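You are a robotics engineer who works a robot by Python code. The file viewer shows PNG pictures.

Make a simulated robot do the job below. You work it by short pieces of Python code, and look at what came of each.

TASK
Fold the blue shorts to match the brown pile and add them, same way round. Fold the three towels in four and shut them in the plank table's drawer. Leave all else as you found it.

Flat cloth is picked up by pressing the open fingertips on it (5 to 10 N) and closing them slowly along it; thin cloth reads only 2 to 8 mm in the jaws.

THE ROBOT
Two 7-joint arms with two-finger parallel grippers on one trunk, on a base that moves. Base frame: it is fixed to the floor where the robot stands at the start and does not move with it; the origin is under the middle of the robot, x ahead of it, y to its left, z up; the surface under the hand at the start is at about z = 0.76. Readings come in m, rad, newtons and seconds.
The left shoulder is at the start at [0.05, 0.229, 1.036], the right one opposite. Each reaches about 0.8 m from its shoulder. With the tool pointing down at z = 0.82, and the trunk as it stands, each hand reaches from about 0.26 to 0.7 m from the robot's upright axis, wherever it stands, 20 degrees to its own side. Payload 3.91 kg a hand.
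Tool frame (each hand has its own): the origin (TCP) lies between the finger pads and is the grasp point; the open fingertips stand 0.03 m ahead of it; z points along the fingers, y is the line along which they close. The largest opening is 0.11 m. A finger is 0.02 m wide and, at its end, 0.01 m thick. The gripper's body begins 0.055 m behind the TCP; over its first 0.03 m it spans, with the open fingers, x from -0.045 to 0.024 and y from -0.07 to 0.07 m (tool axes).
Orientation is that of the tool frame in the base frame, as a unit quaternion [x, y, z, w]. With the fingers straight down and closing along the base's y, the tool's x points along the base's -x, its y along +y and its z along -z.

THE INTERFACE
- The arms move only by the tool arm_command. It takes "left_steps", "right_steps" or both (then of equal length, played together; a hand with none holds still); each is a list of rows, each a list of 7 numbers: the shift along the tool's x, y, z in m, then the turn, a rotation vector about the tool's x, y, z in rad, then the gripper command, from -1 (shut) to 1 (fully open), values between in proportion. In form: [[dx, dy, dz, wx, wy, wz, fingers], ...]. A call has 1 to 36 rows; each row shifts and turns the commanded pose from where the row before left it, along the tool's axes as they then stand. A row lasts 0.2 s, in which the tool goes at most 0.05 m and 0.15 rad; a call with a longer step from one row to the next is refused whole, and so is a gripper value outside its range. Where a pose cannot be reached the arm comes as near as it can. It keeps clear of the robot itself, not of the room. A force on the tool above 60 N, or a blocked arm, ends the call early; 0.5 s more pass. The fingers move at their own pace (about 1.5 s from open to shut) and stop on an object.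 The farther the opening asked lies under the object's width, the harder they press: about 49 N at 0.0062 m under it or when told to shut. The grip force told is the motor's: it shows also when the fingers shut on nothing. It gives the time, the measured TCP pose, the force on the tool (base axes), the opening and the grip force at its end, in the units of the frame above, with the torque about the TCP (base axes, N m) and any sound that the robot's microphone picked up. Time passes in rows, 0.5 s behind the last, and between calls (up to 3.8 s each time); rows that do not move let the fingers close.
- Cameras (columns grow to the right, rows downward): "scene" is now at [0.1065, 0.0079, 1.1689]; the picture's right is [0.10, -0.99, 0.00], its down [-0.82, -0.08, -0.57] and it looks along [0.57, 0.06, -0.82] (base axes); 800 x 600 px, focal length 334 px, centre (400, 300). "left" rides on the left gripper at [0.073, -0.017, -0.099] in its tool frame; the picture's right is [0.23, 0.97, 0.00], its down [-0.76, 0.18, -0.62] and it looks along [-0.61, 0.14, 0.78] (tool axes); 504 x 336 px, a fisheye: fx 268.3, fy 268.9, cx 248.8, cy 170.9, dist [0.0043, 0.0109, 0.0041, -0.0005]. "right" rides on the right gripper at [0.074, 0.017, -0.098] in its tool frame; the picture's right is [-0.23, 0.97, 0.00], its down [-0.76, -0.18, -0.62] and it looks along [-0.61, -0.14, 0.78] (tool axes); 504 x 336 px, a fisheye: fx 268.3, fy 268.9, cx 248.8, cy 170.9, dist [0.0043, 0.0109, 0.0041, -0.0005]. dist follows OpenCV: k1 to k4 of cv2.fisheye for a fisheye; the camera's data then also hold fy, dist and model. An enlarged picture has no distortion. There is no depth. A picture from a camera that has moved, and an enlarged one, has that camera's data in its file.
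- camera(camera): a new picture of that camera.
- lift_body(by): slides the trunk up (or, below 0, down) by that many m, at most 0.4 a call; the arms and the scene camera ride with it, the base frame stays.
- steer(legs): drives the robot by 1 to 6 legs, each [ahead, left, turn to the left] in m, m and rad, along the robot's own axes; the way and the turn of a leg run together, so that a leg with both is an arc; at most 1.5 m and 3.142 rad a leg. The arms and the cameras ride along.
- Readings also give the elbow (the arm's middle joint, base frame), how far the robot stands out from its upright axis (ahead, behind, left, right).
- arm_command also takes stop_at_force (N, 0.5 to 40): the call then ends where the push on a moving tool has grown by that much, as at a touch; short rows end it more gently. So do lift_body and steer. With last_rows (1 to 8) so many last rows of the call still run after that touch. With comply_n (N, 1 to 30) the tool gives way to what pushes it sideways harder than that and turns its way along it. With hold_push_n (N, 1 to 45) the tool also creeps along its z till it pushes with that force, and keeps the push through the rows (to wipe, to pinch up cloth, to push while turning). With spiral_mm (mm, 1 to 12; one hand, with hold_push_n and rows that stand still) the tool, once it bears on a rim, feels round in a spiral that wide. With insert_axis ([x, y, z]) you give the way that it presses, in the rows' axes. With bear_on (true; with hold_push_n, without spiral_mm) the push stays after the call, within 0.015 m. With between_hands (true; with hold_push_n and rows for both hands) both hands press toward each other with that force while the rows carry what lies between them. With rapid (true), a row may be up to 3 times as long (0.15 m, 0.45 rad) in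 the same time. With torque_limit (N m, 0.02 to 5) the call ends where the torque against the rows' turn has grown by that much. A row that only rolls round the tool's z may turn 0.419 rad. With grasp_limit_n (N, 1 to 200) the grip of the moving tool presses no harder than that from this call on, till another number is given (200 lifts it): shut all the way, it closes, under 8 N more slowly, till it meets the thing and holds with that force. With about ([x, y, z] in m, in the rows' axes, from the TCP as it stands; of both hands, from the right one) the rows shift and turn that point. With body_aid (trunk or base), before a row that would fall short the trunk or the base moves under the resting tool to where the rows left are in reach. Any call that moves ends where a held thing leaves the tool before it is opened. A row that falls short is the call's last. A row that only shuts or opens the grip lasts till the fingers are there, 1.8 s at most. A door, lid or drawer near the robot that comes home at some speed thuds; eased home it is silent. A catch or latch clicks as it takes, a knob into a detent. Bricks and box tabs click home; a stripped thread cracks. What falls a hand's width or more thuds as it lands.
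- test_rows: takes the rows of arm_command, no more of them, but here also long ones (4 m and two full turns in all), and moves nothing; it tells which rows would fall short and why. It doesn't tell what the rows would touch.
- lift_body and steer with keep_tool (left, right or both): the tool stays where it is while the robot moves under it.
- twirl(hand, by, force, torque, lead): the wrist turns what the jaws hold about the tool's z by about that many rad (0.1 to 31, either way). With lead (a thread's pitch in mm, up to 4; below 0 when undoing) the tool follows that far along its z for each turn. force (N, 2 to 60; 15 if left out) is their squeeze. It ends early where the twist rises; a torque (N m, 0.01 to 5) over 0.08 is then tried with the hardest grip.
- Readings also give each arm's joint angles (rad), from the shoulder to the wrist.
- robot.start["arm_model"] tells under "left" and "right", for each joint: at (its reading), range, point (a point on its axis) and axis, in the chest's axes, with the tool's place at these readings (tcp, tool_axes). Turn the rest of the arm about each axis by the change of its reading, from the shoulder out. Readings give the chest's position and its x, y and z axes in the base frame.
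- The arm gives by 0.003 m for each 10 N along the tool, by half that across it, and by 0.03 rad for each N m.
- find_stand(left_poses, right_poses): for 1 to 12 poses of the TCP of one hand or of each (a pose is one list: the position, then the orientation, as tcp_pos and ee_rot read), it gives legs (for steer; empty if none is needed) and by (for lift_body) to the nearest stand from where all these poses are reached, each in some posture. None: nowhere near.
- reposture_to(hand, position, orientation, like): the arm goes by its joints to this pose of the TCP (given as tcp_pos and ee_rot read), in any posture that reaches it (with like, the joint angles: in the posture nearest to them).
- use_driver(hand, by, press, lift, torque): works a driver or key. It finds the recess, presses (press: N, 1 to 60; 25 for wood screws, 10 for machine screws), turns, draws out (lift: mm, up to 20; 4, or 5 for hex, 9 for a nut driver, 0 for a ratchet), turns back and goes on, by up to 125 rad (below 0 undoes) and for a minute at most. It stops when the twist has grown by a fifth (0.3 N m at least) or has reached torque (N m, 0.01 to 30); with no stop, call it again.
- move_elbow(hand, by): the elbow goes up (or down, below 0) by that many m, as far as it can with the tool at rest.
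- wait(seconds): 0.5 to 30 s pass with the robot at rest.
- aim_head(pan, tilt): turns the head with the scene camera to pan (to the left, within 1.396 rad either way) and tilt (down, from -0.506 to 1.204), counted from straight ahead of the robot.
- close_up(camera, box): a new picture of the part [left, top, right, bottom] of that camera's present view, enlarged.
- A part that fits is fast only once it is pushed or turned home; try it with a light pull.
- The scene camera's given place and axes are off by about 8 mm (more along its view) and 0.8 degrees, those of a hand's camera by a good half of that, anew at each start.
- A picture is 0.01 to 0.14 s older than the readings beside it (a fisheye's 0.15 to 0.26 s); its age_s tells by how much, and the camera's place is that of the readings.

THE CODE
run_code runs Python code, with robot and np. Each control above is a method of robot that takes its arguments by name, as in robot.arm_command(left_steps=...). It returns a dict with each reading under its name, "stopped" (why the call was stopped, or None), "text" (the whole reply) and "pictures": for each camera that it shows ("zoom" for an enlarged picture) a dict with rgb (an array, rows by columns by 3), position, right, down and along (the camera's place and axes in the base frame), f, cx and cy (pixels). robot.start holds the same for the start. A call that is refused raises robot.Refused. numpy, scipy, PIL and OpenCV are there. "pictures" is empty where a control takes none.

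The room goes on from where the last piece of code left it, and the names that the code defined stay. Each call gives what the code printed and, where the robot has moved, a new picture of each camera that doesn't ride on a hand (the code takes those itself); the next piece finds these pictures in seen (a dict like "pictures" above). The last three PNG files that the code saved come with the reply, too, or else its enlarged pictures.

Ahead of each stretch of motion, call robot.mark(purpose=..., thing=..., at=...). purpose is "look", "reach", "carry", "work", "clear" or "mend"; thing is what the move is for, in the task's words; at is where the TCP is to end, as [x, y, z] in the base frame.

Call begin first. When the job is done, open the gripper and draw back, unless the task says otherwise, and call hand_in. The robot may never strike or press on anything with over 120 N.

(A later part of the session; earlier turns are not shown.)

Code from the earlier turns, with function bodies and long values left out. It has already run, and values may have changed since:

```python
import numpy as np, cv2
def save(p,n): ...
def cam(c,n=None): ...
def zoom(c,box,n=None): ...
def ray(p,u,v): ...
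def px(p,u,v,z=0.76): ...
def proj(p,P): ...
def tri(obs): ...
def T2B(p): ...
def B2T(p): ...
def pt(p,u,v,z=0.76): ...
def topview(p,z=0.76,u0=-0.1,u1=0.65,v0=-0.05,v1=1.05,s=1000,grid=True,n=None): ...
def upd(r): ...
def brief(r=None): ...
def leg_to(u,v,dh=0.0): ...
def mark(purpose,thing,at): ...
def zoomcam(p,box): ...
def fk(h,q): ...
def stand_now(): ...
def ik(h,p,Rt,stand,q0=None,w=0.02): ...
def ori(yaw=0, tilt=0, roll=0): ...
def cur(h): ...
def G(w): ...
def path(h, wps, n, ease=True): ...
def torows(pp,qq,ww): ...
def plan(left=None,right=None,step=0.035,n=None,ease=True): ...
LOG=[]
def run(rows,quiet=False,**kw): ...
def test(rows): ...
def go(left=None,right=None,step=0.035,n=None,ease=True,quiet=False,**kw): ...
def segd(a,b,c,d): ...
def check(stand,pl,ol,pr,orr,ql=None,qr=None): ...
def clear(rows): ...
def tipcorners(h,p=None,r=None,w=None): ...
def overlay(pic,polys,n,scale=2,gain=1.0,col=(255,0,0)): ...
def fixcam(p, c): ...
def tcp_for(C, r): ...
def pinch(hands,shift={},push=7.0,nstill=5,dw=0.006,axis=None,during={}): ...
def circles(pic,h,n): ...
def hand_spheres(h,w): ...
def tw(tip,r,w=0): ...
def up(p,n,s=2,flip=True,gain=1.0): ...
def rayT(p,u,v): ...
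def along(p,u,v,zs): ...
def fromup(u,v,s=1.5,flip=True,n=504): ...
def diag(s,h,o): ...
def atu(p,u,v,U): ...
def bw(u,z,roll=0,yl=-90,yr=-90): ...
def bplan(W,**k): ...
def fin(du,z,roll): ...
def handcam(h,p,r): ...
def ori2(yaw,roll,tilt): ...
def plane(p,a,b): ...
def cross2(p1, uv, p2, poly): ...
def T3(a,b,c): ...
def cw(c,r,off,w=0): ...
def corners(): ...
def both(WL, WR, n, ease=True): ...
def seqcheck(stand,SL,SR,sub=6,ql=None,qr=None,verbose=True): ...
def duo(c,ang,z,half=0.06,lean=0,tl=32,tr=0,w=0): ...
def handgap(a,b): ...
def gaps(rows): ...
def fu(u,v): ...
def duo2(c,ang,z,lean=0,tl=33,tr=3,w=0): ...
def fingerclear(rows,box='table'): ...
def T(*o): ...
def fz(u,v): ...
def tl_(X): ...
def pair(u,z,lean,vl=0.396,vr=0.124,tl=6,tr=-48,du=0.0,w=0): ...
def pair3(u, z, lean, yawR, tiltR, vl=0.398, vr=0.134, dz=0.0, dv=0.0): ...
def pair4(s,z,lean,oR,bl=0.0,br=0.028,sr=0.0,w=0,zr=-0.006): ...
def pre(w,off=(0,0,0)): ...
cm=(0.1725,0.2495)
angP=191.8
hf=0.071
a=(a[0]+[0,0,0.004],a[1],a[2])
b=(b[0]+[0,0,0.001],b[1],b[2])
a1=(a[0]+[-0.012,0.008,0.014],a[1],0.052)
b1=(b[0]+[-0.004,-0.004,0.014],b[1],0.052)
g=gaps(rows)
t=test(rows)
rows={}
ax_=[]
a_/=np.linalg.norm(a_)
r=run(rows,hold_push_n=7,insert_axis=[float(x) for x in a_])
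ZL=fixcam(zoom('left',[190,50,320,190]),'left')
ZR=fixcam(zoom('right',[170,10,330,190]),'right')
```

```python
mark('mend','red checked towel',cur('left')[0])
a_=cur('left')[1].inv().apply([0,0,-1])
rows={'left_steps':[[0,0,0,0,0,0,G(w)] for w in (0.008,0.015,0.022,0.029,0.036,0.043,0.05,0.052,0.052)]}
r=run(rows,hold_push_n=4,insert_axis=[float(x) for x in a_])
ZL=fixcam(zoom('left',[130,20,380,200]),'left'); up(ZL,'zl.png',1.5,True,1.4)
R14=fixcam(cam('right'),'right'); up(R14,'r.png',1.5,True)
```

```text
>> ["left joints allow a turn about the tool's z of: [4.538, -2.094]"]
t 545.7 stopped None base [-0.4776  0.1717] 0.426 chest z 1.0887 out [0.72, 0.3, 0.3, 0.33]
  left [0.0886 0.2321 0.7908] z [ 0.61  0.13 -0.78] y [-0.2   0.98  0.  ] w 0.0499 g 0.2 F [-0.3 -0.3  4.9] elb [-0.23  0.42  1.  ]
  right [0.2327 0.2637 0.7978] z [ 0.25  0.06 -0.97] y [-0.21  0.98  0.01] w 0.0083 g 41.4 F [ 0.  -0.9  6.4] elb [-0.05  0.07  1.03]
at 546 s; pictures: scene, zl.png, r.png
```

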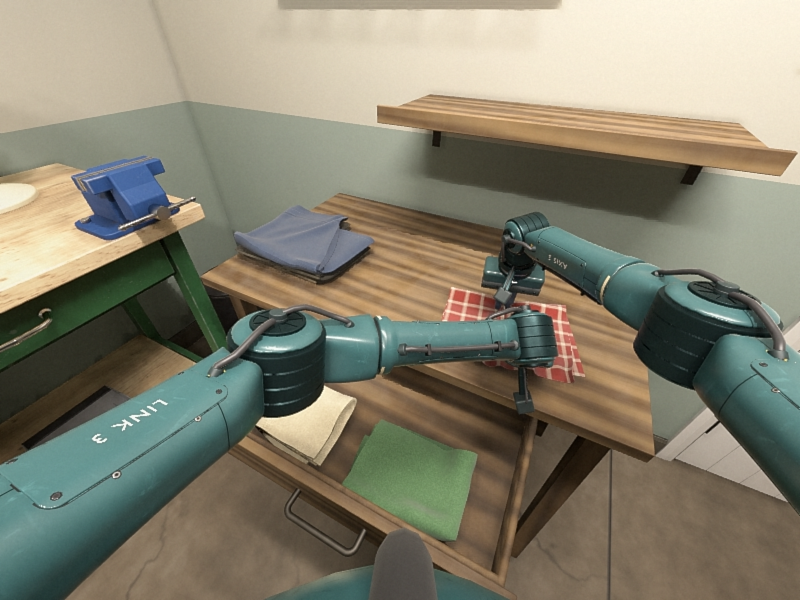

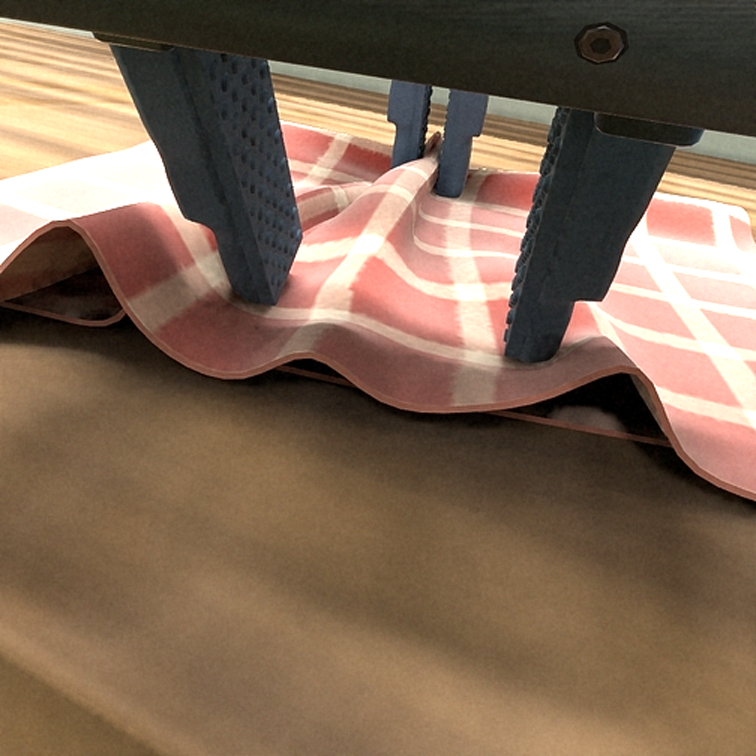

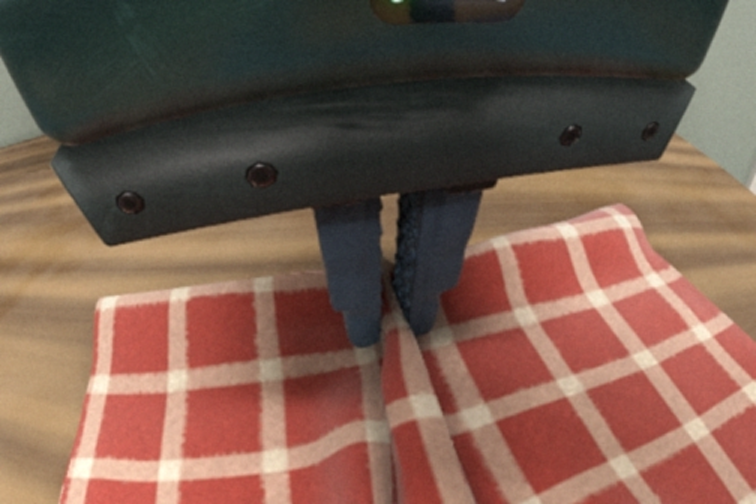

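```python
dl=np.array([np.cos(np.radians(11.8)),np.sin(np.radians(11.8)),0])
pl,rl=cur('left'); pr,rr=cur('right')
oL=ori(11.8,34); tipL=pl+rl.apply([0,0,0.03]); print(tipL)
WL=[(pl+[0,0,0.018],rl,0.054),tw(tipL+0.016*dl+[0,0,0.030],oL,0.06)]
WR=[(pr+[0,0,0.02]-0.002*dl,rr,0),(pr+[0,0,0.05]-0.008*dl,rr,0)]
rows=both(WL,WR,6); g=gaps(rows); t=test(rows)
if 'every row' in t and g>0.015:
    mark('mend','red checked towel',WL[-1][0]-[0,0,0.03])
    r=run(rows)
    ZL=fixcam(zoom('left',[130,0,380,200]),'left'); up(ZL,'zl.png',1.5,True,1.4)
    R14=fixcam(cam('right'),'right'); up(R14,'r.png',1.5,True)
```

```text
[0.107  0.2359 0.7674]
spacing [0.147 0.147 0.146 0.146 0.141 0.133 0.126]
max step 0.011100956474838039 0.03277190760123812
hand gaps [0.026, 0.025, 0.024, 0.019, 0.012, 0.011]
test 6 rows: every row is in reach
at 546 s; pictures: scene
```

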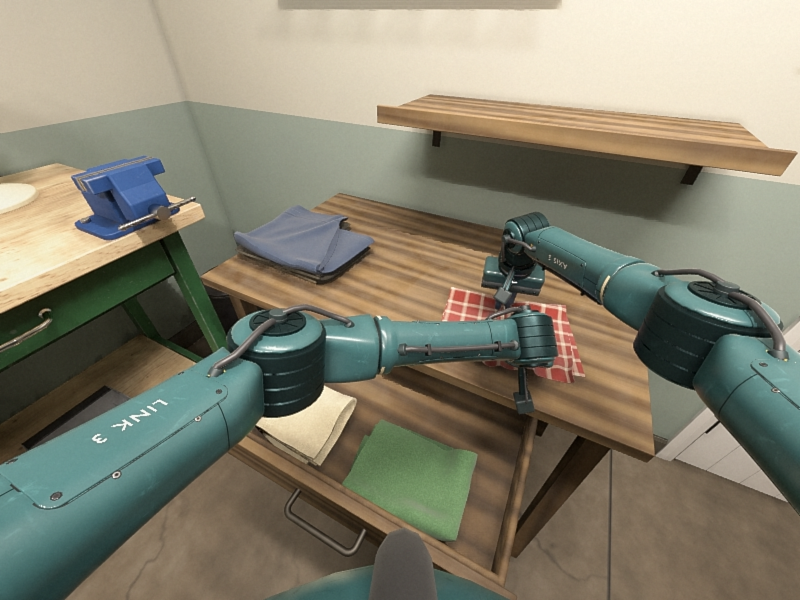

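```python
tipR=pr+rr.apply([0,0,0.03]); oL=ori(11.8,38)
WL=[(pl+[0,0,0.014],rl,0.054),tw(tipL+0.016*dl+[0,0,0.024],oL,0.06)]
WR=[tw(tipR+[0,0,0.024]-0.002*dl,ori(11.8,14)),tw(tipR+[0,0,0.05]-0.007*dl,ori(11.8,11))]
rows=both(WL,WR,6); g=gaps(rows); t=test(rows)
if 'every row' in t and g>0.018:
    mark('mend','red checked towel',WL[-1][0]-[0,0,0.024])
    r=run(rows)
    ZL=fixcam(zoom('left',[130,0,380,200]),'left'); up(ZL,'zl.png',1.5,True,1.4)
    R14=fixcam(cam('right'),'right'); up(R14,'r.png',1.5,True)
```

```text
spacing [0.147 0.147 0.147 0.147 0.143 0.136 0.131]
max step 0.010323369525401641 0.020943951023931935
hand gaps [0.027, 0.028, 0.03, 0.032, 0.031, 0.032]
test 6 rows: every row is in reach
  >> ["left joints allow a turn about the tool's z of: [4.363, -2.094]", "right joints allow a turn about the tool's z of: [5.585, -0.349]"]
t 547.4 stopped None base [-0.4776  0.1717] 0.426 chest z 1.0886 out [0.72, 0.3, 0.3, 0.32]
  left [0.1045 0.2354 0.8125] z [ 0.6   0.12 -0.79] y [-0.2   0.98 -0.  ] w 0.0598 g 0.0 F [ 0.3  0.3 -0.3] elb [-0.23  0.41  1.01]
  right [0.2275 0.2638 0.8436] z [ 0.18  0.03 -0.98] y [-0.2   0.98 -0.01] w 0.0079 g 40.0 F [ 0.4 -0.6 -0.3] elb [-0.04  0.08  1.06]
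at 548 s; pictures: scene, zl.png, r.png
```

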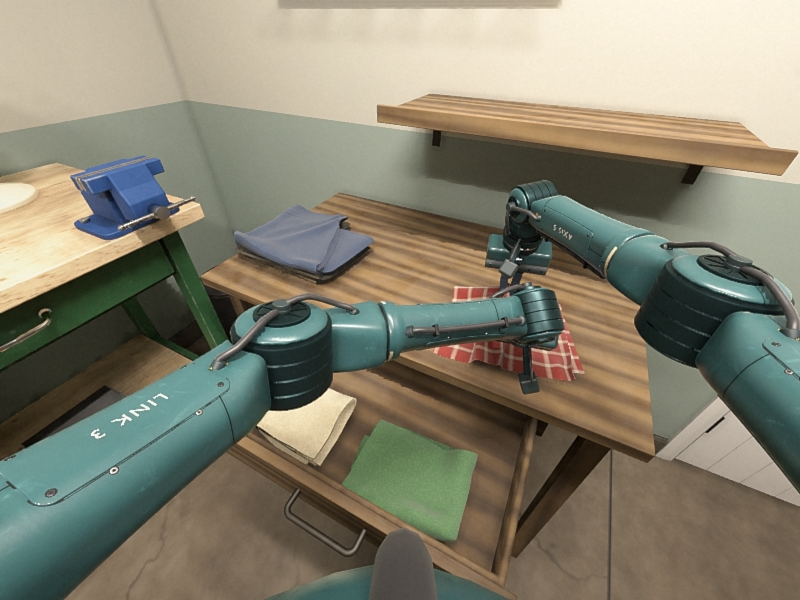

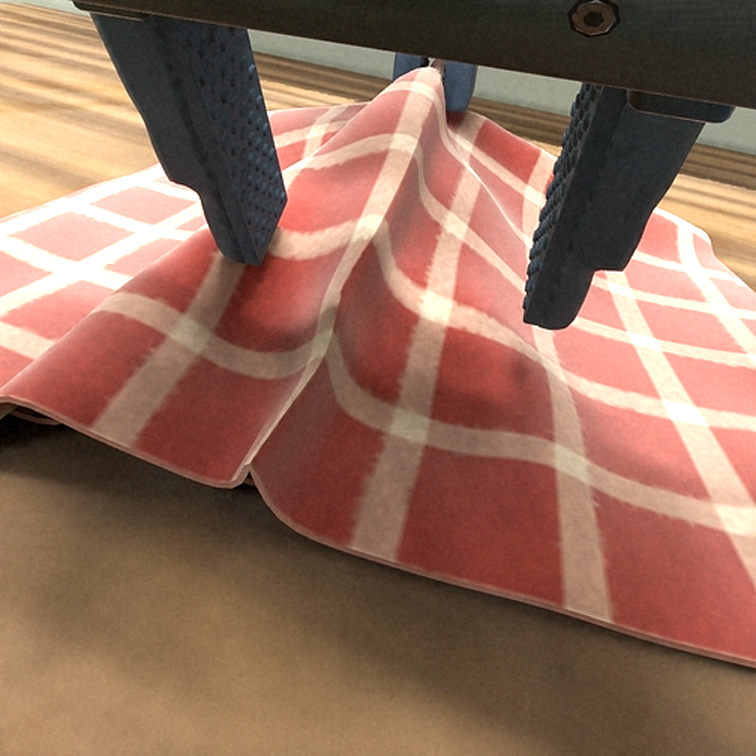

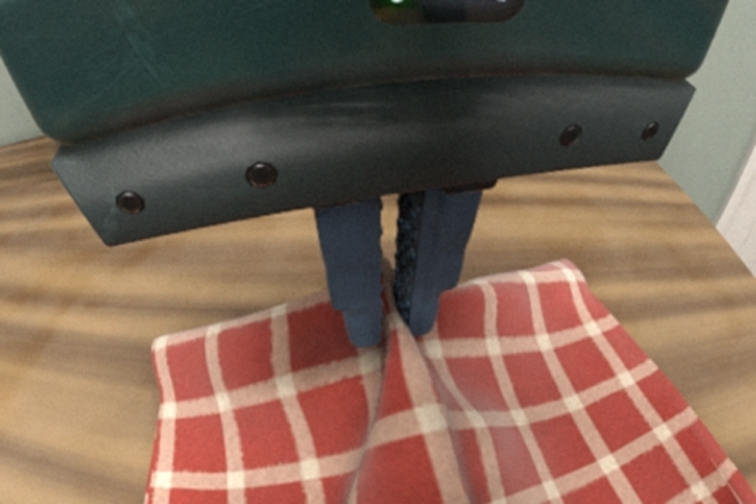

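```python
pl,rl=cur('left'); tipL=pl+rl.apply([0,0,0.03]); nl=np.array([-dl[1],dl[0],0])
for name,uv,z in(('s4 x1',(192,335),0.770),('s5 x1',(322,352),0.778),('s6 x1',(410,425),0.766),('s6 x2',(432,305),0.768),('s5 x2',(375,225),0.79),('s4 x2',(255,240),0.775),('edge mid',(248,480),0.768),('s4 edge',(112,440),0.768),('s6 edge',(375,555),0.766)):
    P=pt(ZL,*fz(*uv),z); d=P-tipL; print(name,P,'along %.3f across %.3f'%(d@dl,d@nl))
```

```text
s4 x1 [0.0941 0.2728 0.77  ] along -0.021 across 0.039
s5 x1 [0.0927 0.2413 0.778 ] along -0.029 across 0.008
s6 x1 [0.0978 0.2229 0.766 ] along -0.027 across -0.011
s6 x2 [0.1443 0.235  0.768 ] along 0.021 across -0.008
s5 x2 [0.1332 0.25   0.79  ] along 0.013 across 0.009
s4 x2 [0.1357 0.2859 0.775 ] along 0.023 across 0.043
edge mid [0.0679 0.2398 0.768 ] along -0.053 across 0.012
s4 edge [0.0636 0.264  0.768 ] along -0.052 across 0.036
s6 edge [0.0671 0.2166 0.766 ] along -0.059 across -0.011
at 548 s; pictures: none, as the robot has not moved
```

```python
tgt=tipL+0.010*nl; tgt[2]=0.771
rows=plan(left=[tw(tgt+[0,0,0.012],oL,0.05),tw(tgt,oL,0.046)],n=4); g=gaps(rows); t=test(rows)
if 'every row' in t:
    mark('reach','red checked towel',tw(tgt,oL)[0])
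    r=run(rows)
    r=pinch(['left'],push=9,nstill=3,dw=0.006)
    ZL=fixcam(zoom('left',[130,0,380,200]),'left'); up(ZL,'zl.png',1.5,True,1.4)
    R14=fixcam(cam('right'),'right'); up(R14,'r.png',1.5,True)
```

```text
hand gaps [0.032, 0.037, 0.04, 0.042]
test 4 rows: every row is in reach
  >> ["left joints allow a turn about the tool's z of: [4.363, -2.094]"]
t 548.8 stopped None base [-0.4776  0.1717] 0.426 chest z 1.0886 out [0.72, 0.3, 0.3, 0.32]
  left [0.103  0.2462 0.7948] z [ 0.6   0.13 -0.79] y [-0.2   0.98  0.  ] w 0.0459 g 0.0 F [0.4 0.4 0.1] elb [-0.23  0.42  1.  ]
  right [0.228  0.2632 0.8437] z [ 0.18  0.03 -0.98] y [-0.2   0.98 -0.01] w 0.0079 g 40.2 F [ 0.2 -0.6 -0.3] elb [-0.04  0.08  1.06]
  >> ["left joints allow a turn about the tool's z of: [4.363, -2.094]"]
t 553.3 stopped None base [-0.4776  0.1717] 0.426 chest z 1.0887 out [0.72, 0.3, 0.3, 0.32]
  left [0.1029 0.2449 0.7903] z [ 0.61  0.13 -0.78] y [-0.2   0.98  0.01] w 0.0029 g 48.7 F [-1.   2.5 10.3] elb [-0.23  0.42  1.  ]
  right [0.227  0.2635 0.8446] z [ 0.18  0.03 -0.98] y [-0.2   0.98 -0.01] w 0.0079 g 40.2 F [ 0.4 -0.5 -0.2] elb [-0.04  0.07  1.06]
at 553 s; pictures: scene, zl.png, r.png
```

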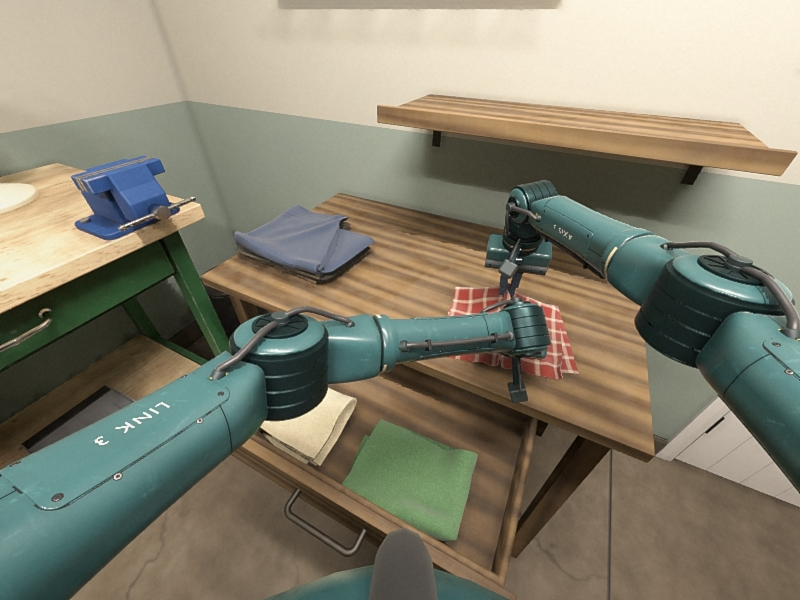

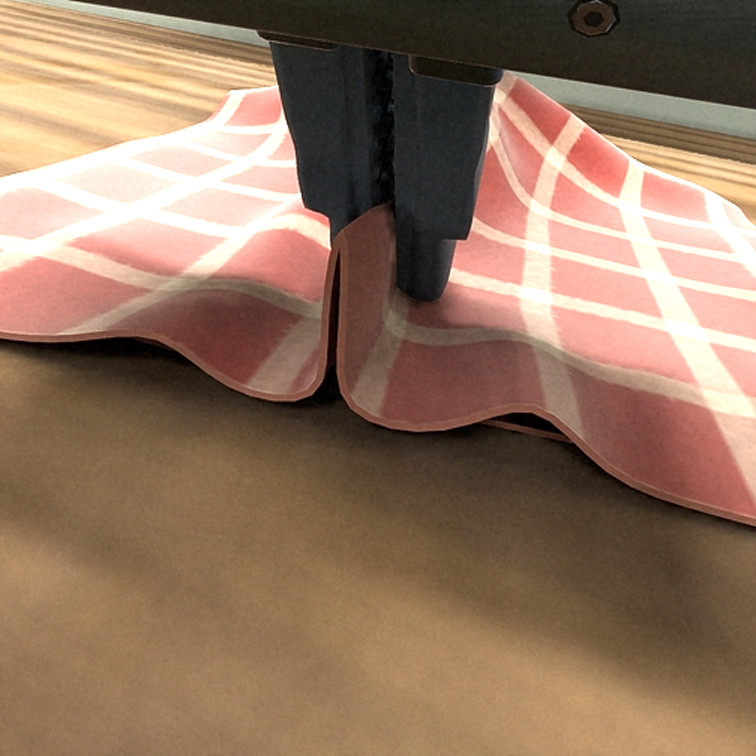

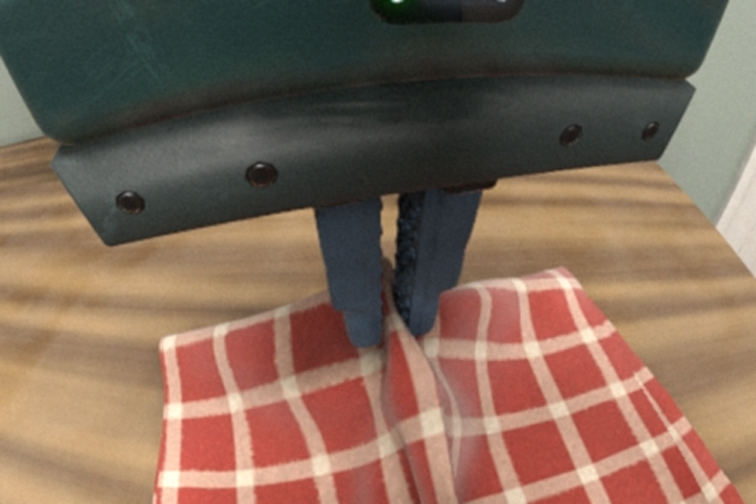

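```python
ZL=fixcam(zoom('left',[230,70,310,150]),'left'); up(ZL,'zl.png',1.5,True,2.5)
```

```text
at 553 s; pictures: zl.png
```

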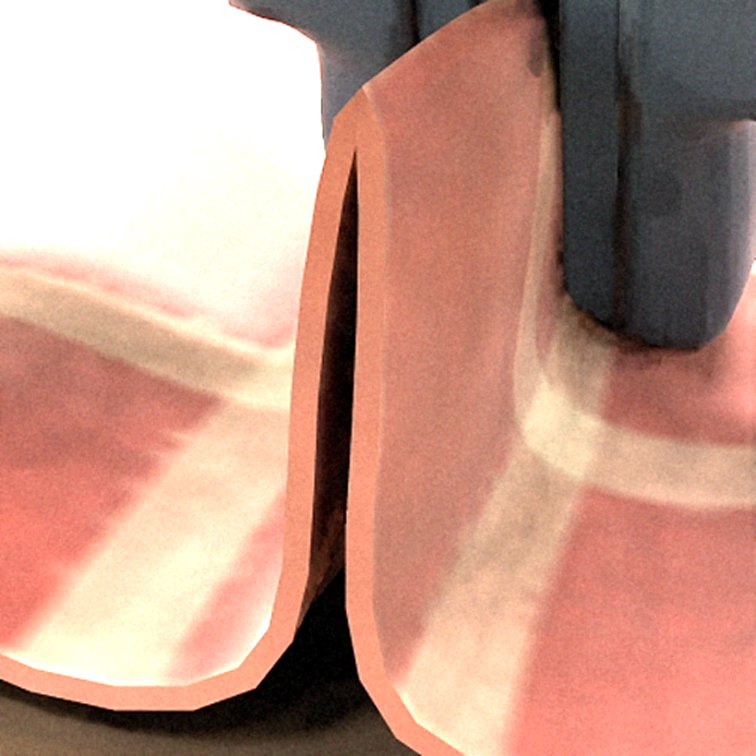

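```python
pl,rl=cur('left'); pr,rr=cur('right')
tipl=pl+rl.apply([0,0,0.03]); tipr=pr+rr.apply([0,0,0.03]); print(tipl,tipr,np.linalg.norm(tipl-tipr))
HALF=0.0605; DZ=0.003
c=(tipl+tipr)/2; an=np.degrees(np.arctan2(*(tipl-tipr)[[1,0]]))%360; print(c,an)
W=[duo2((c[0]-0.012,c[1]-0.002),190,0.845,tl=39,tr=8),duo2((c[0]-0.035,c[1]+0.002),186,0.925,tl=37,tr=4)]
rows=both([w[0] for w in W],[w[1] for w in W],10); clear(rows); g=gaps(rows); t=test(rows)
if 'every row' in t and g>0.02:
    mark('work','red checked towel',W[-1][1][0])
    r=run(rows)
    L14=fixcam(cam('left'),'left'); R14=fixcam(cam('right'),'right'); up(L14,'l.png',1.5,True,1.3); up(R14,'r.png',1.5,True)
    ZL=fixcam(zoom('left',[170,0,340,170]),'left'); up(ZL,'zl.png',1.5,True,1.6)
```

```text
[0.1212 0.2489 0.7669] [0.2325 0.2645 0.8151] 0.12224653143463474
[0.1769 0.2567 0.791 ] 187.97416629339335
spacing [0.137 0.135 0.133 0.133 0.133 0.134 0.135 0.135 0.135 0.135 0.135]
max step 0.02025501020046869 0.02400887540434196
left {'table': (0.052, 0), 'dright': (0.114, 0)} lowest tip 0.772
right {'shelf': (0.061, 5), 'table': (0.128, 0), 'lip': (0.061, 5)} lowest tip 0.815
hand gaps [0.042, 0.037, 0.032, 0.029, 0.028, 0.029, 0.03, 0.031, 0.033, 0.035]
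test 10 rows: every row is in reach
  >> ["left joints allow a turn about the tool's z of: [4.189, -2.269]", "right joints allow a turn about the tool's z of: [5.411, -0.524]"]
t 555.7 stopped None base [-0.4776  0.1717] 0.426 chest z 1.0883 out [0.7, 0.3, 0.3, 0.33]
  left [0.0648 0.2517 0.948 ] z [ 0.59  0.06 -0.81] y [-0.11  0.99 -0.  ] w 0.0027 g 49.0 F [ 0.8  0.8 -0.6] elb [-0.23  0.48  1.07]
  right [0.2013 0.264  0.9541] z [ 0.07  0.01 -1.  ] y [-0.11  0.99  0.  ] w 0.0029 g 15.4 F [ 0.  -0.1 -0.4] elb [-0.04  0.07  1.11]
at 557 s; pictures: scene, l.png, r.png, zl.png
```

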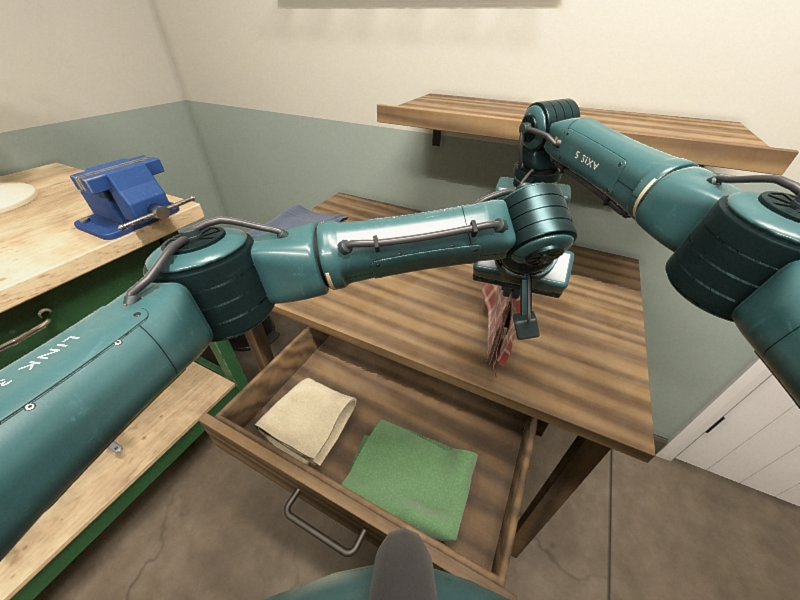

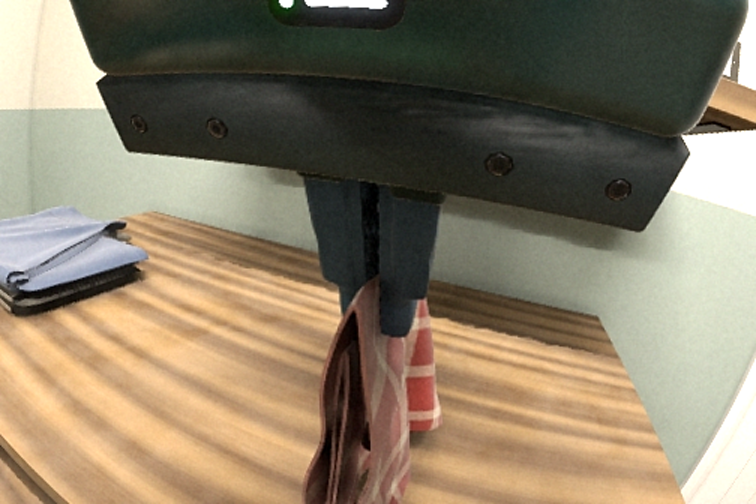

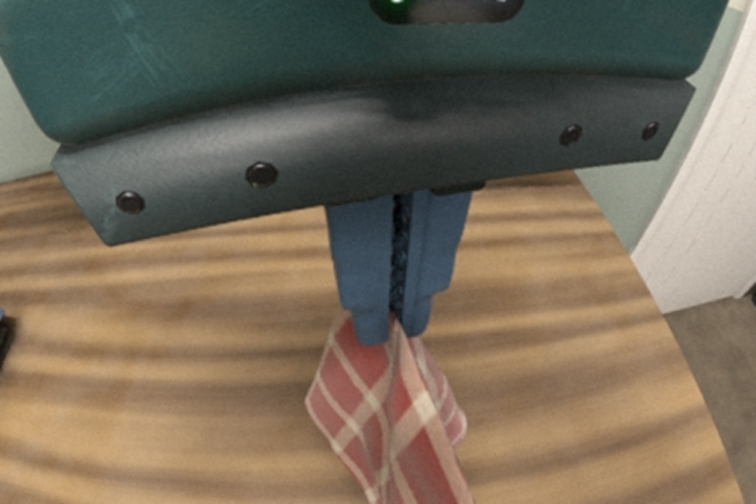

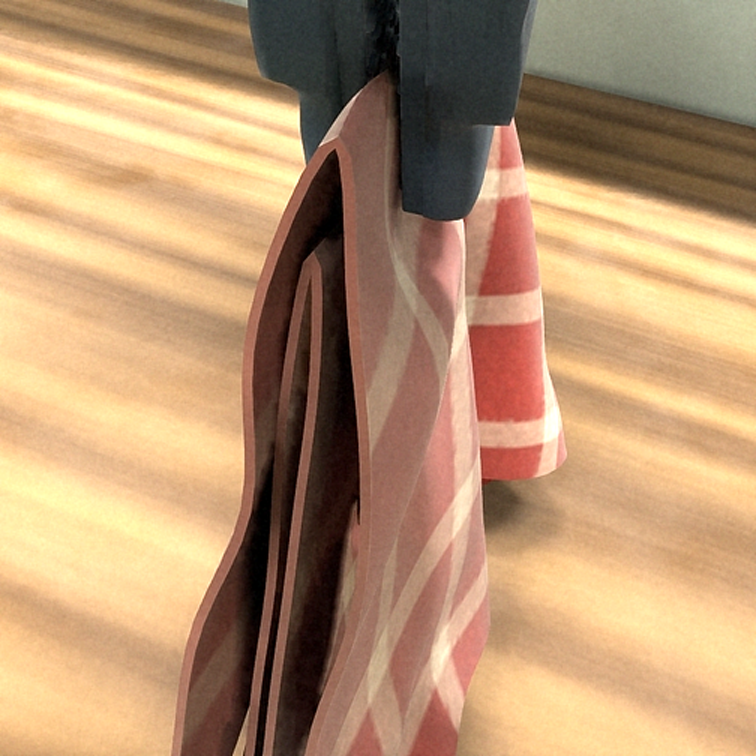

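```python
ZR=fixcam(zoom('right',[170,0,320,170]),'right'); up(ZR,'zr.png',1.5,True,1.3)
Z4=fixcam(zoom('scene',[440,260,580,390],'z.png'),'scene')
r=robot.wait(seconds=0.5); upd(r); brief()
```

```text
t 557.7 stopped None base [-0.4776  0.1717] 0.426 chest z 1.0883 out [0.7, 0.3, 0.3, 0.33]
  left [0.065  0.2517 0.9477] z [ 0.59  0.06 -0.81] y [-0.11  0.99 -0.01] w 0.0027 g 48.7 F [ 0.9  0.8 -0.4] elb [-0.23  0.48  1.07]
  right [0.2012 0.264  0.9542] z [ 0.07  0.01 -1.  ] y [-0.11  0.99  0.  ] w 0.0029 g 15.1 F [ 0.1 -0.3 -0.6] elb [-0.04  0.07  1.11]
at 558 s; pictures: scene, zr.png, z.png
```

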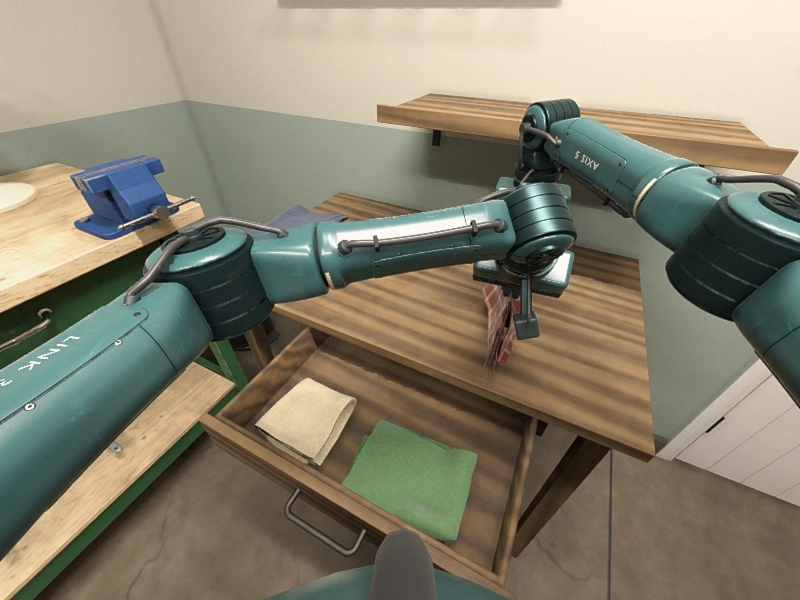

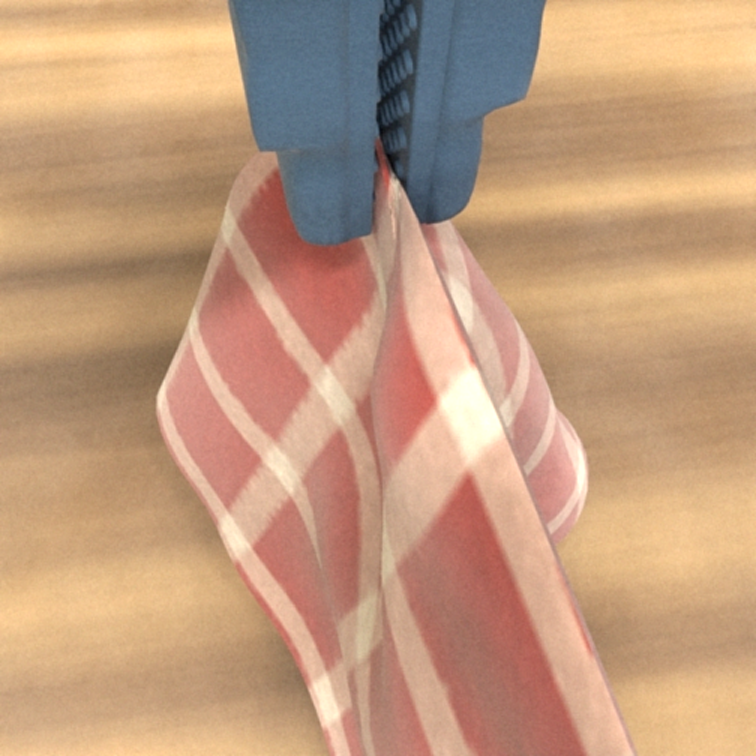

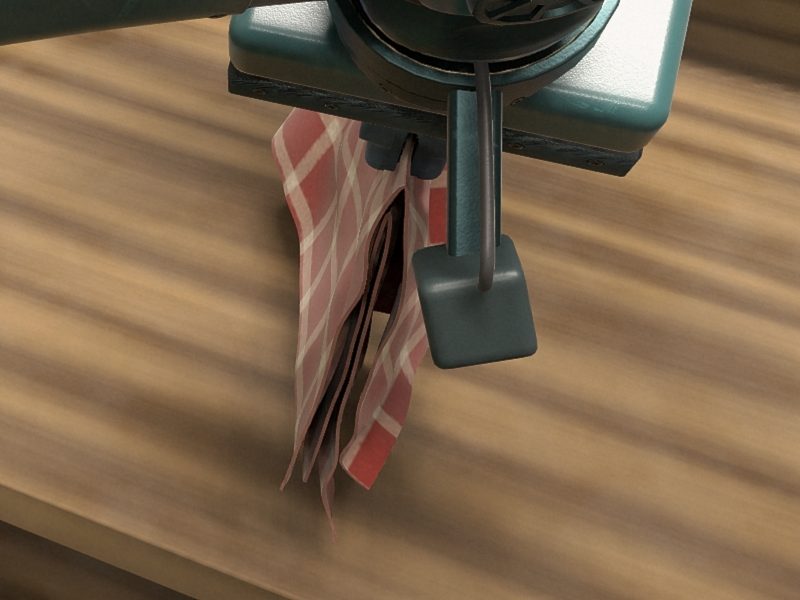

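```python
vc=0.30
W=[duo2((0.075,0.272),153,0.925,tl=34,tr=1),duo2((0.0,0.29),118,0.922,tl=31,tr=-1),duo2((-0.05,vc),90,0.89,tl=29,tr=-2)]
rows=both([w[0] for w in W],[w[1] for w in W],20); clear(rows); g=gaps(rows); t=test(rows)
if 'every row' in t and g>0.02:
    mark('carry','red checked towel',duo2((-0.18,vc),90,0.685,-8,18,-12)[1][0])
    r=run(rows)
    Z4=fixcam(zoom('scene',[260,280,560,540],'z.png'),'scene')
    L14=fixcam(cam('left'),'left'); R14=fixcam(cam('right'),'right'); up(L14,'l.png',1.5,True); up(R14,'r.png',1.5,True)
```

```text
spacing [0.135 0.135 0.135 0.135 0.135 0.135 0.135 0.135 0.135 0.135 0.135 0.136
 0.136 0.135 0.135 0.135 0.135 0.136 0.136 0.136 0.135]
max step 0.01953376841111238 0.11243831089331921
left {} lowest tip 0.888
right {'shelf': (0.076, 0), 'lip': (0.075, 0)} lowest tip 0.890
hand gaps [0.036, 0.036, 0.037, 0.037, 0.037, 0.038, 0.038, 0.038, 0.038, 0.038, 0.039, 0.039, 0.038, 0.038, 0.038, 0.038, 0.039, 0.039, 0.039, 0.038]
test 20 rows: every row is in reach
  >> ["left joints allow a turn about the tool's z of: [1.92, -4.363]", "right joints allow a turn about the tool's z of: [2.793, -3.142]"]
t 562.2 stopped None base [-0.4776  0.1717] 0.426 chest z 1.0888 out [0.57, 0.3, 0.4, 0.46]
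  left [-0.0497  0.3755  0.9182] z [ 0.   -0.49 -0.87] y [ 1. -0.  0.] w 0.0027 g 48.8 F [ 0.2  0.6 -0.2] elb [-0.31  0.61  1.03]
  right [-0.0509  0.2393  0.9207] z [-0.    0.04 -1.  ] y [ 1.  0. -0.] w 0.0029 g 14.5 F [-0.  -0.2 -0.7] elb [-0.03 -0.07  1.07]
at 563 s; pictures: scene, z.png, l.png, r.png
```

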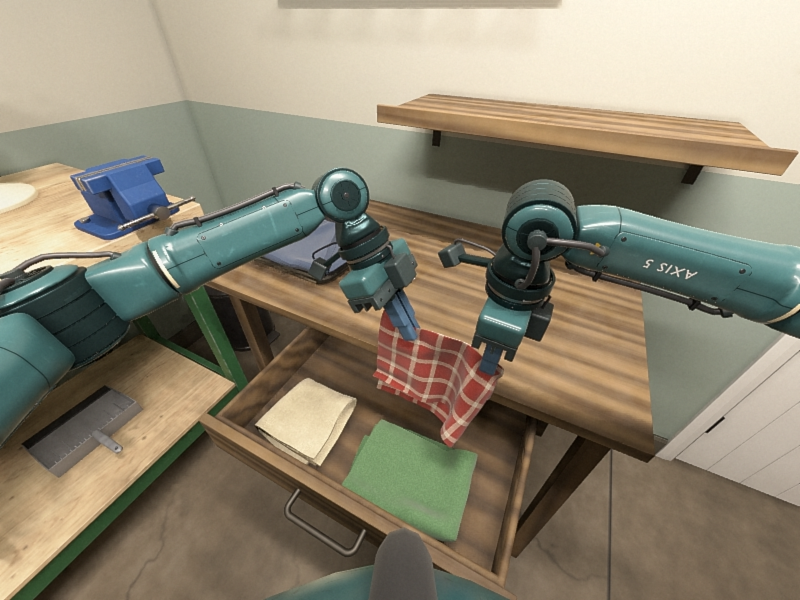

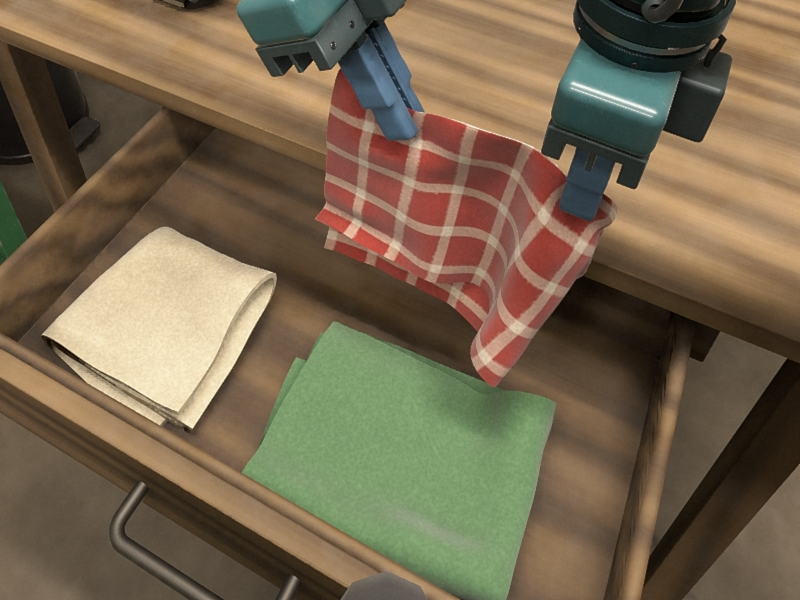

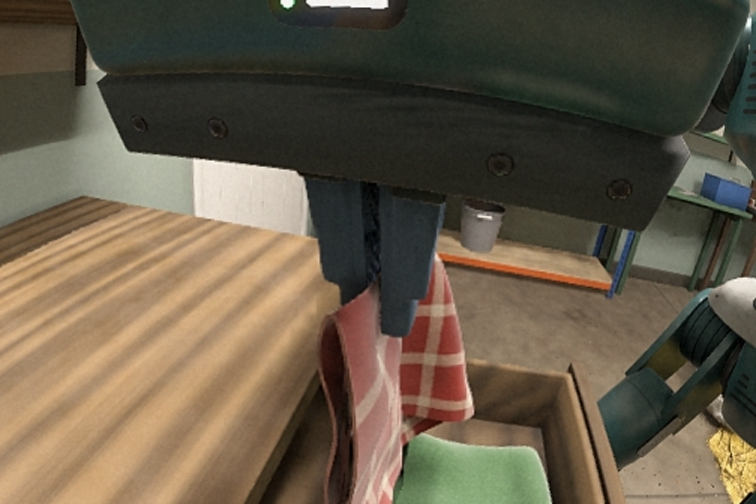

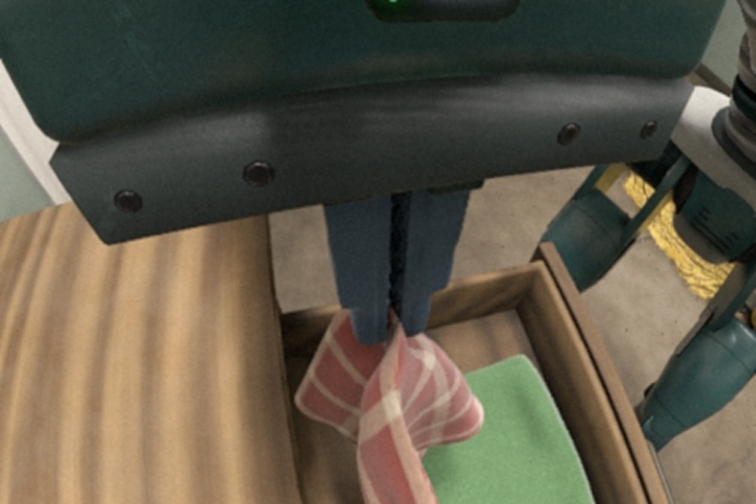

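```python
print('green',[pt(Z4,*uv,0.655) for uv in[(335,322),(555,402),(243,470)]])
HALF=0.063
pts=[(-0.046,0.835,-3,32,3),(-0.024,0.79,-9,33,5),(-0.026,0.768,-12,33,5),(-0.075,0.764,-14,33,4),(-0.125,0.751,-14,31,2),(-0.163,0.725,-12,28,-1),(-0.186,0.70,-9,25,-4),(-0.193,0.687,-6,23,-6)]
W=[duo2((u,vc),90,z,l,a,b) for u,z,l,a,b in pts]
rows=both([w[0] for w in W],[w[1] for w in W],30); clear(rows); t=test(rows); fingerclear(rows); fingerclear(rows,'drawerfront'); g=gaps(rows)
```

```text
green [array([-0.072,  0.411,  0.655]), array([-0.0534,  0.2269,  0.655 ]), array([-0.2041,  0.4127,  0.655 ])]
spacing [0.135 0.136 0.137 0.138 0.139 0.139 0.139 0.139 0.139 0.139 0.139 0.139
 0.139 0.139 0.139 0.139 0.139 0.139 0.139 0.14  0.14  0.14  0.14  0.14
 0.14  0.14  0.14  0.14  0.141 0.141 0.141]
max step 0.019581566496167727 0.03108280220021841
left {'table': (0.073, 12), 'drawerfront': (0.025, 29), 'dfloor': (0.115, 29)} lowest tip 0.685
right {'table': (0.09, 11), 'drawerfront': (0.035, 29), 'dright': (0.068, 29), 'dfloor': (0.125, 29)} lowest tip 0.685
test 30 rows: every row is in reach
left table finger clearance 0.017
right table finger clearance 0.019
left drawerfront finger clearance 0.002
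right drawerfront finger clearance 0.002
hand gaps [0.039, 0.038, 0.037, 0.036, 0.034, 0.033, 0.032, 0.031, 0.03, 0.03, 0.03, 0.03, 0.031, 0.032, 0.033, 0.034, 0.034, 0.035, 0.036, 0.037, 0.038, 0.039, 0.04, 0.041, 0.042, 0.043, 0.043, 0.044, 0.044, 0.044]
at 563 s; pictures: scene
```

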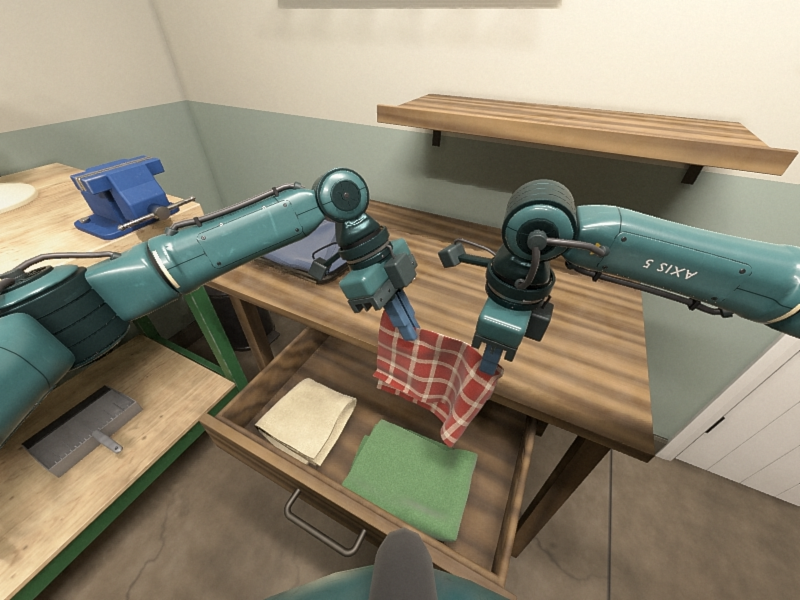

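```python
pts[-2]=(-0.181,0.703,-8,25,-4); pts[-1]=(-0.187,0.690,-5,23,-6)
W=[duo2((u,vc),90,z,l,a,b) for u,z,l,a,b in pts]
rows=both([w[0] for w in W],[w[1] for w in W],30); t=test(rows); fingerclear(rows,'drawerfront')
if 'every row' in t:
    r=run(rows)
    Z4=fixcam(zoom('scene',[280,370,540,590],'z.png'),'scene')
    L14=fixcam(cam('left'),'left'); R14=fixcam(cam('right'),'right'); up(L14,'l.png',1.5,True,1.3); up(R14,'r.png',1.5,True,1.3)
```

```text
spacing [0.135 0.136 0.137 0.138 0.139 0.139 0.139 0.139 0.139 0.139 0.139 0.139
 0.139 0.139 0.139 0.139 0.139 0.139 0.139 0.14  0.14  0.14  0.14  0.14
 0.14  0.14  0.14  0.14  0.141 0.141 0.141]
max step 0.019581566496167727 0.03108280220021841
test 30 rows: every row is in reach
left drawerfront finger clearance 0.009
right drawerfront finger clearance 0.009
  >> ["left joints allow a turn about the tool's z of: [2.269, -4.538]", "right joints allow a turn about the tool's z of: [3.142, -4.189]"]
t 569.1 stopped None base [-0.4776  0.1717] 0.426 chest z 1.0889 out [0.42, 0.3, 0.47, 0.43]
  left [-0.1888  0.3748  0.7204] z [ 0.08 -0.39 -0.92] y [1.   0.   0.09] w 0.0027 g 48.7 F [ 0.3 -0.3  0. ] elb [-0.42  0.65  0.95]
  right [-0.1893  0.2337  0.7198] z [ 0.09  0.1  -0.99] y [ 1.   -0.    0.09] w 0.0029 g 15.0 F [0.6 0.3 0.3] elb [-0.06 -0.04  0.96]
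at 569 s; pictures: scene, z.png, l.png, r.png
```

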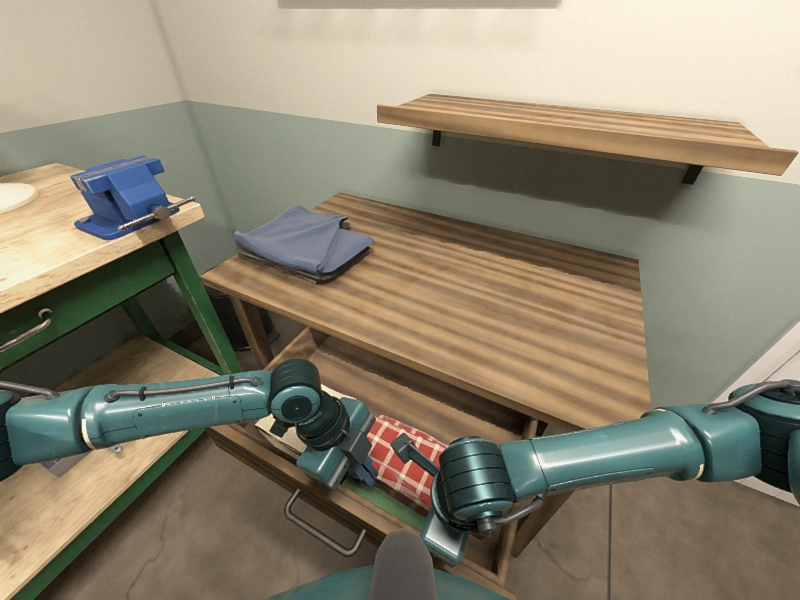

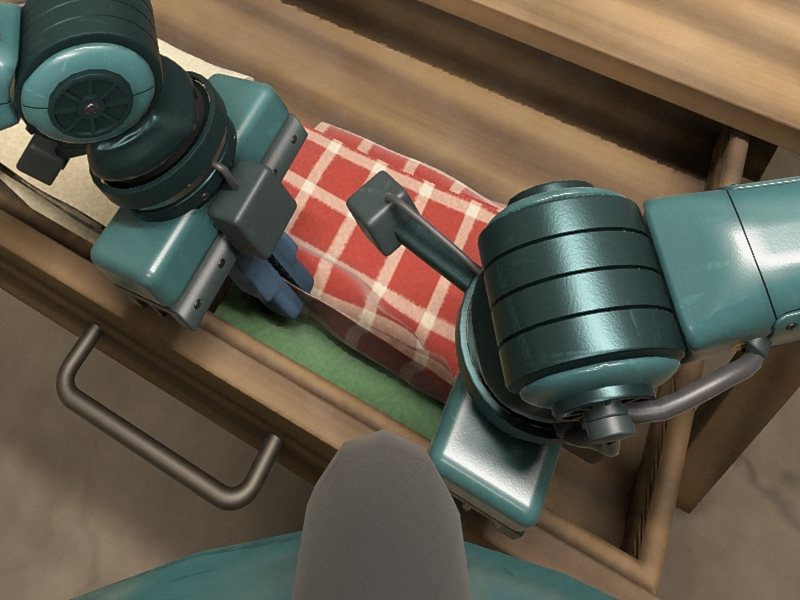

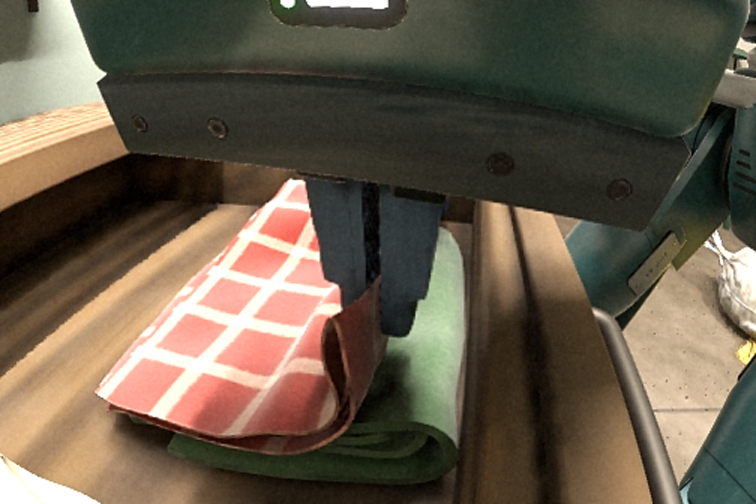

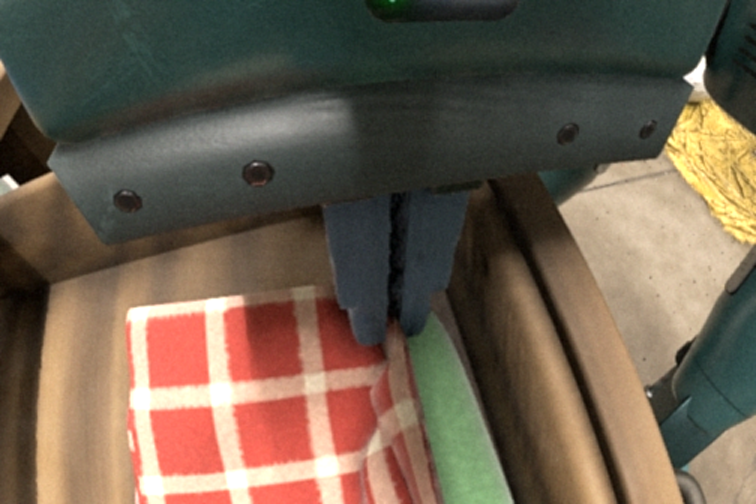

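```python
pts=[(-0.189,0.690,-7,0.010),(-0.189,0.692,-7,0.016),(-0.190,0.70,-7,0.018),(-0.192,0.72,-5,0.018),(-0.196,0.745,-3,0.02),(-0.185,0.80,0,0.03)]
W=[duo2((u,vc),90,z,l,23,-6,w) for u,z,l,w in pts]
rows=both([w[0] for w in W],[w[1] for w in W],12,False); clear(rows); t=test(rows); fingerclear(rows,'drawerfront')
```

```text
spacing [0.141 0.141 0.141 0.141 0.141 0.141 0.141 0.141 0.141 0.141 0.141 0.141
 0.141]
max step 0.03316184827534796 0.02617993877991496
left {'table': (0.146, 0), 'drawerfront': (0.027, 1), 'dfloor': (0.117, 1)} lowest tip 0.687
right {'table': (0.148, 0), 'drawerfront': (0.037, 1), 'dright': (0.07, 1), 'dfloor': (0.127, 1)} lowest tip 0.687
test 12 rows: every row is in reach
left drawerfront finger clearance 0.001
right drawerfront finger clearance 0.001
at 569 s; pictures: scene
```

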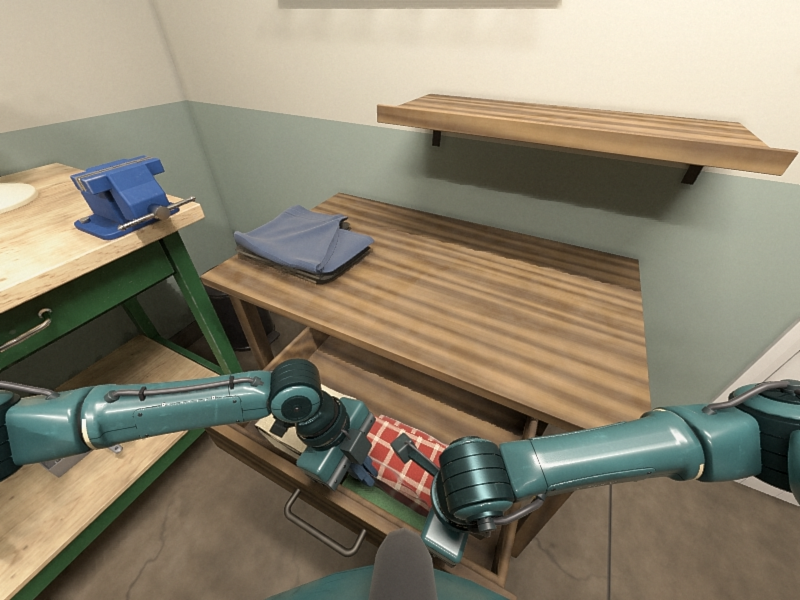

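```python
mark('clear','red checked towel',W[-1][1][0])
r=run(rows)
Z4=fixcam(zoom('scene',[280,370,540,590],'z.png'),'scene')
L14=fixcam(cam('left'),'left'); R14=fixcam(cam('right'),'right'); up(L14,'l.png',1.5,True,1.3); up(R14,'r.png',1.5,True,1.3)
```

```text
>> ["left joints allow a turn about the tool's z of: [2.269, -3.665]", "right joints allow a turn about the tool's z of: [2.618, -3.665]"]
t 572.2 stopped None base [-0.4776  0.1717] 0.426 chest z 1.0894 out [0.43, 0.3, 0.48, 0.44]
  left [-0.1854  0.3746  0.8312] z [-0.   -0.39 -0.92] y [ 1.  0. -0.] w 0.0303 g 0.1 F [ 0.4  0.3 -0.2] elb [-0.4   0.66  0.99]
  right [-0.1845  0.2343  0.8305] z [-0.    0.1  -0.99] y [ 1.  0. -0.] w 0.0301 g 0.0 F [ 0.2 -0.2 -1. ] elb [-0.04 -0.05  1.01]
at 572 s; pictures: scene, z.png, l.png, r.png
```

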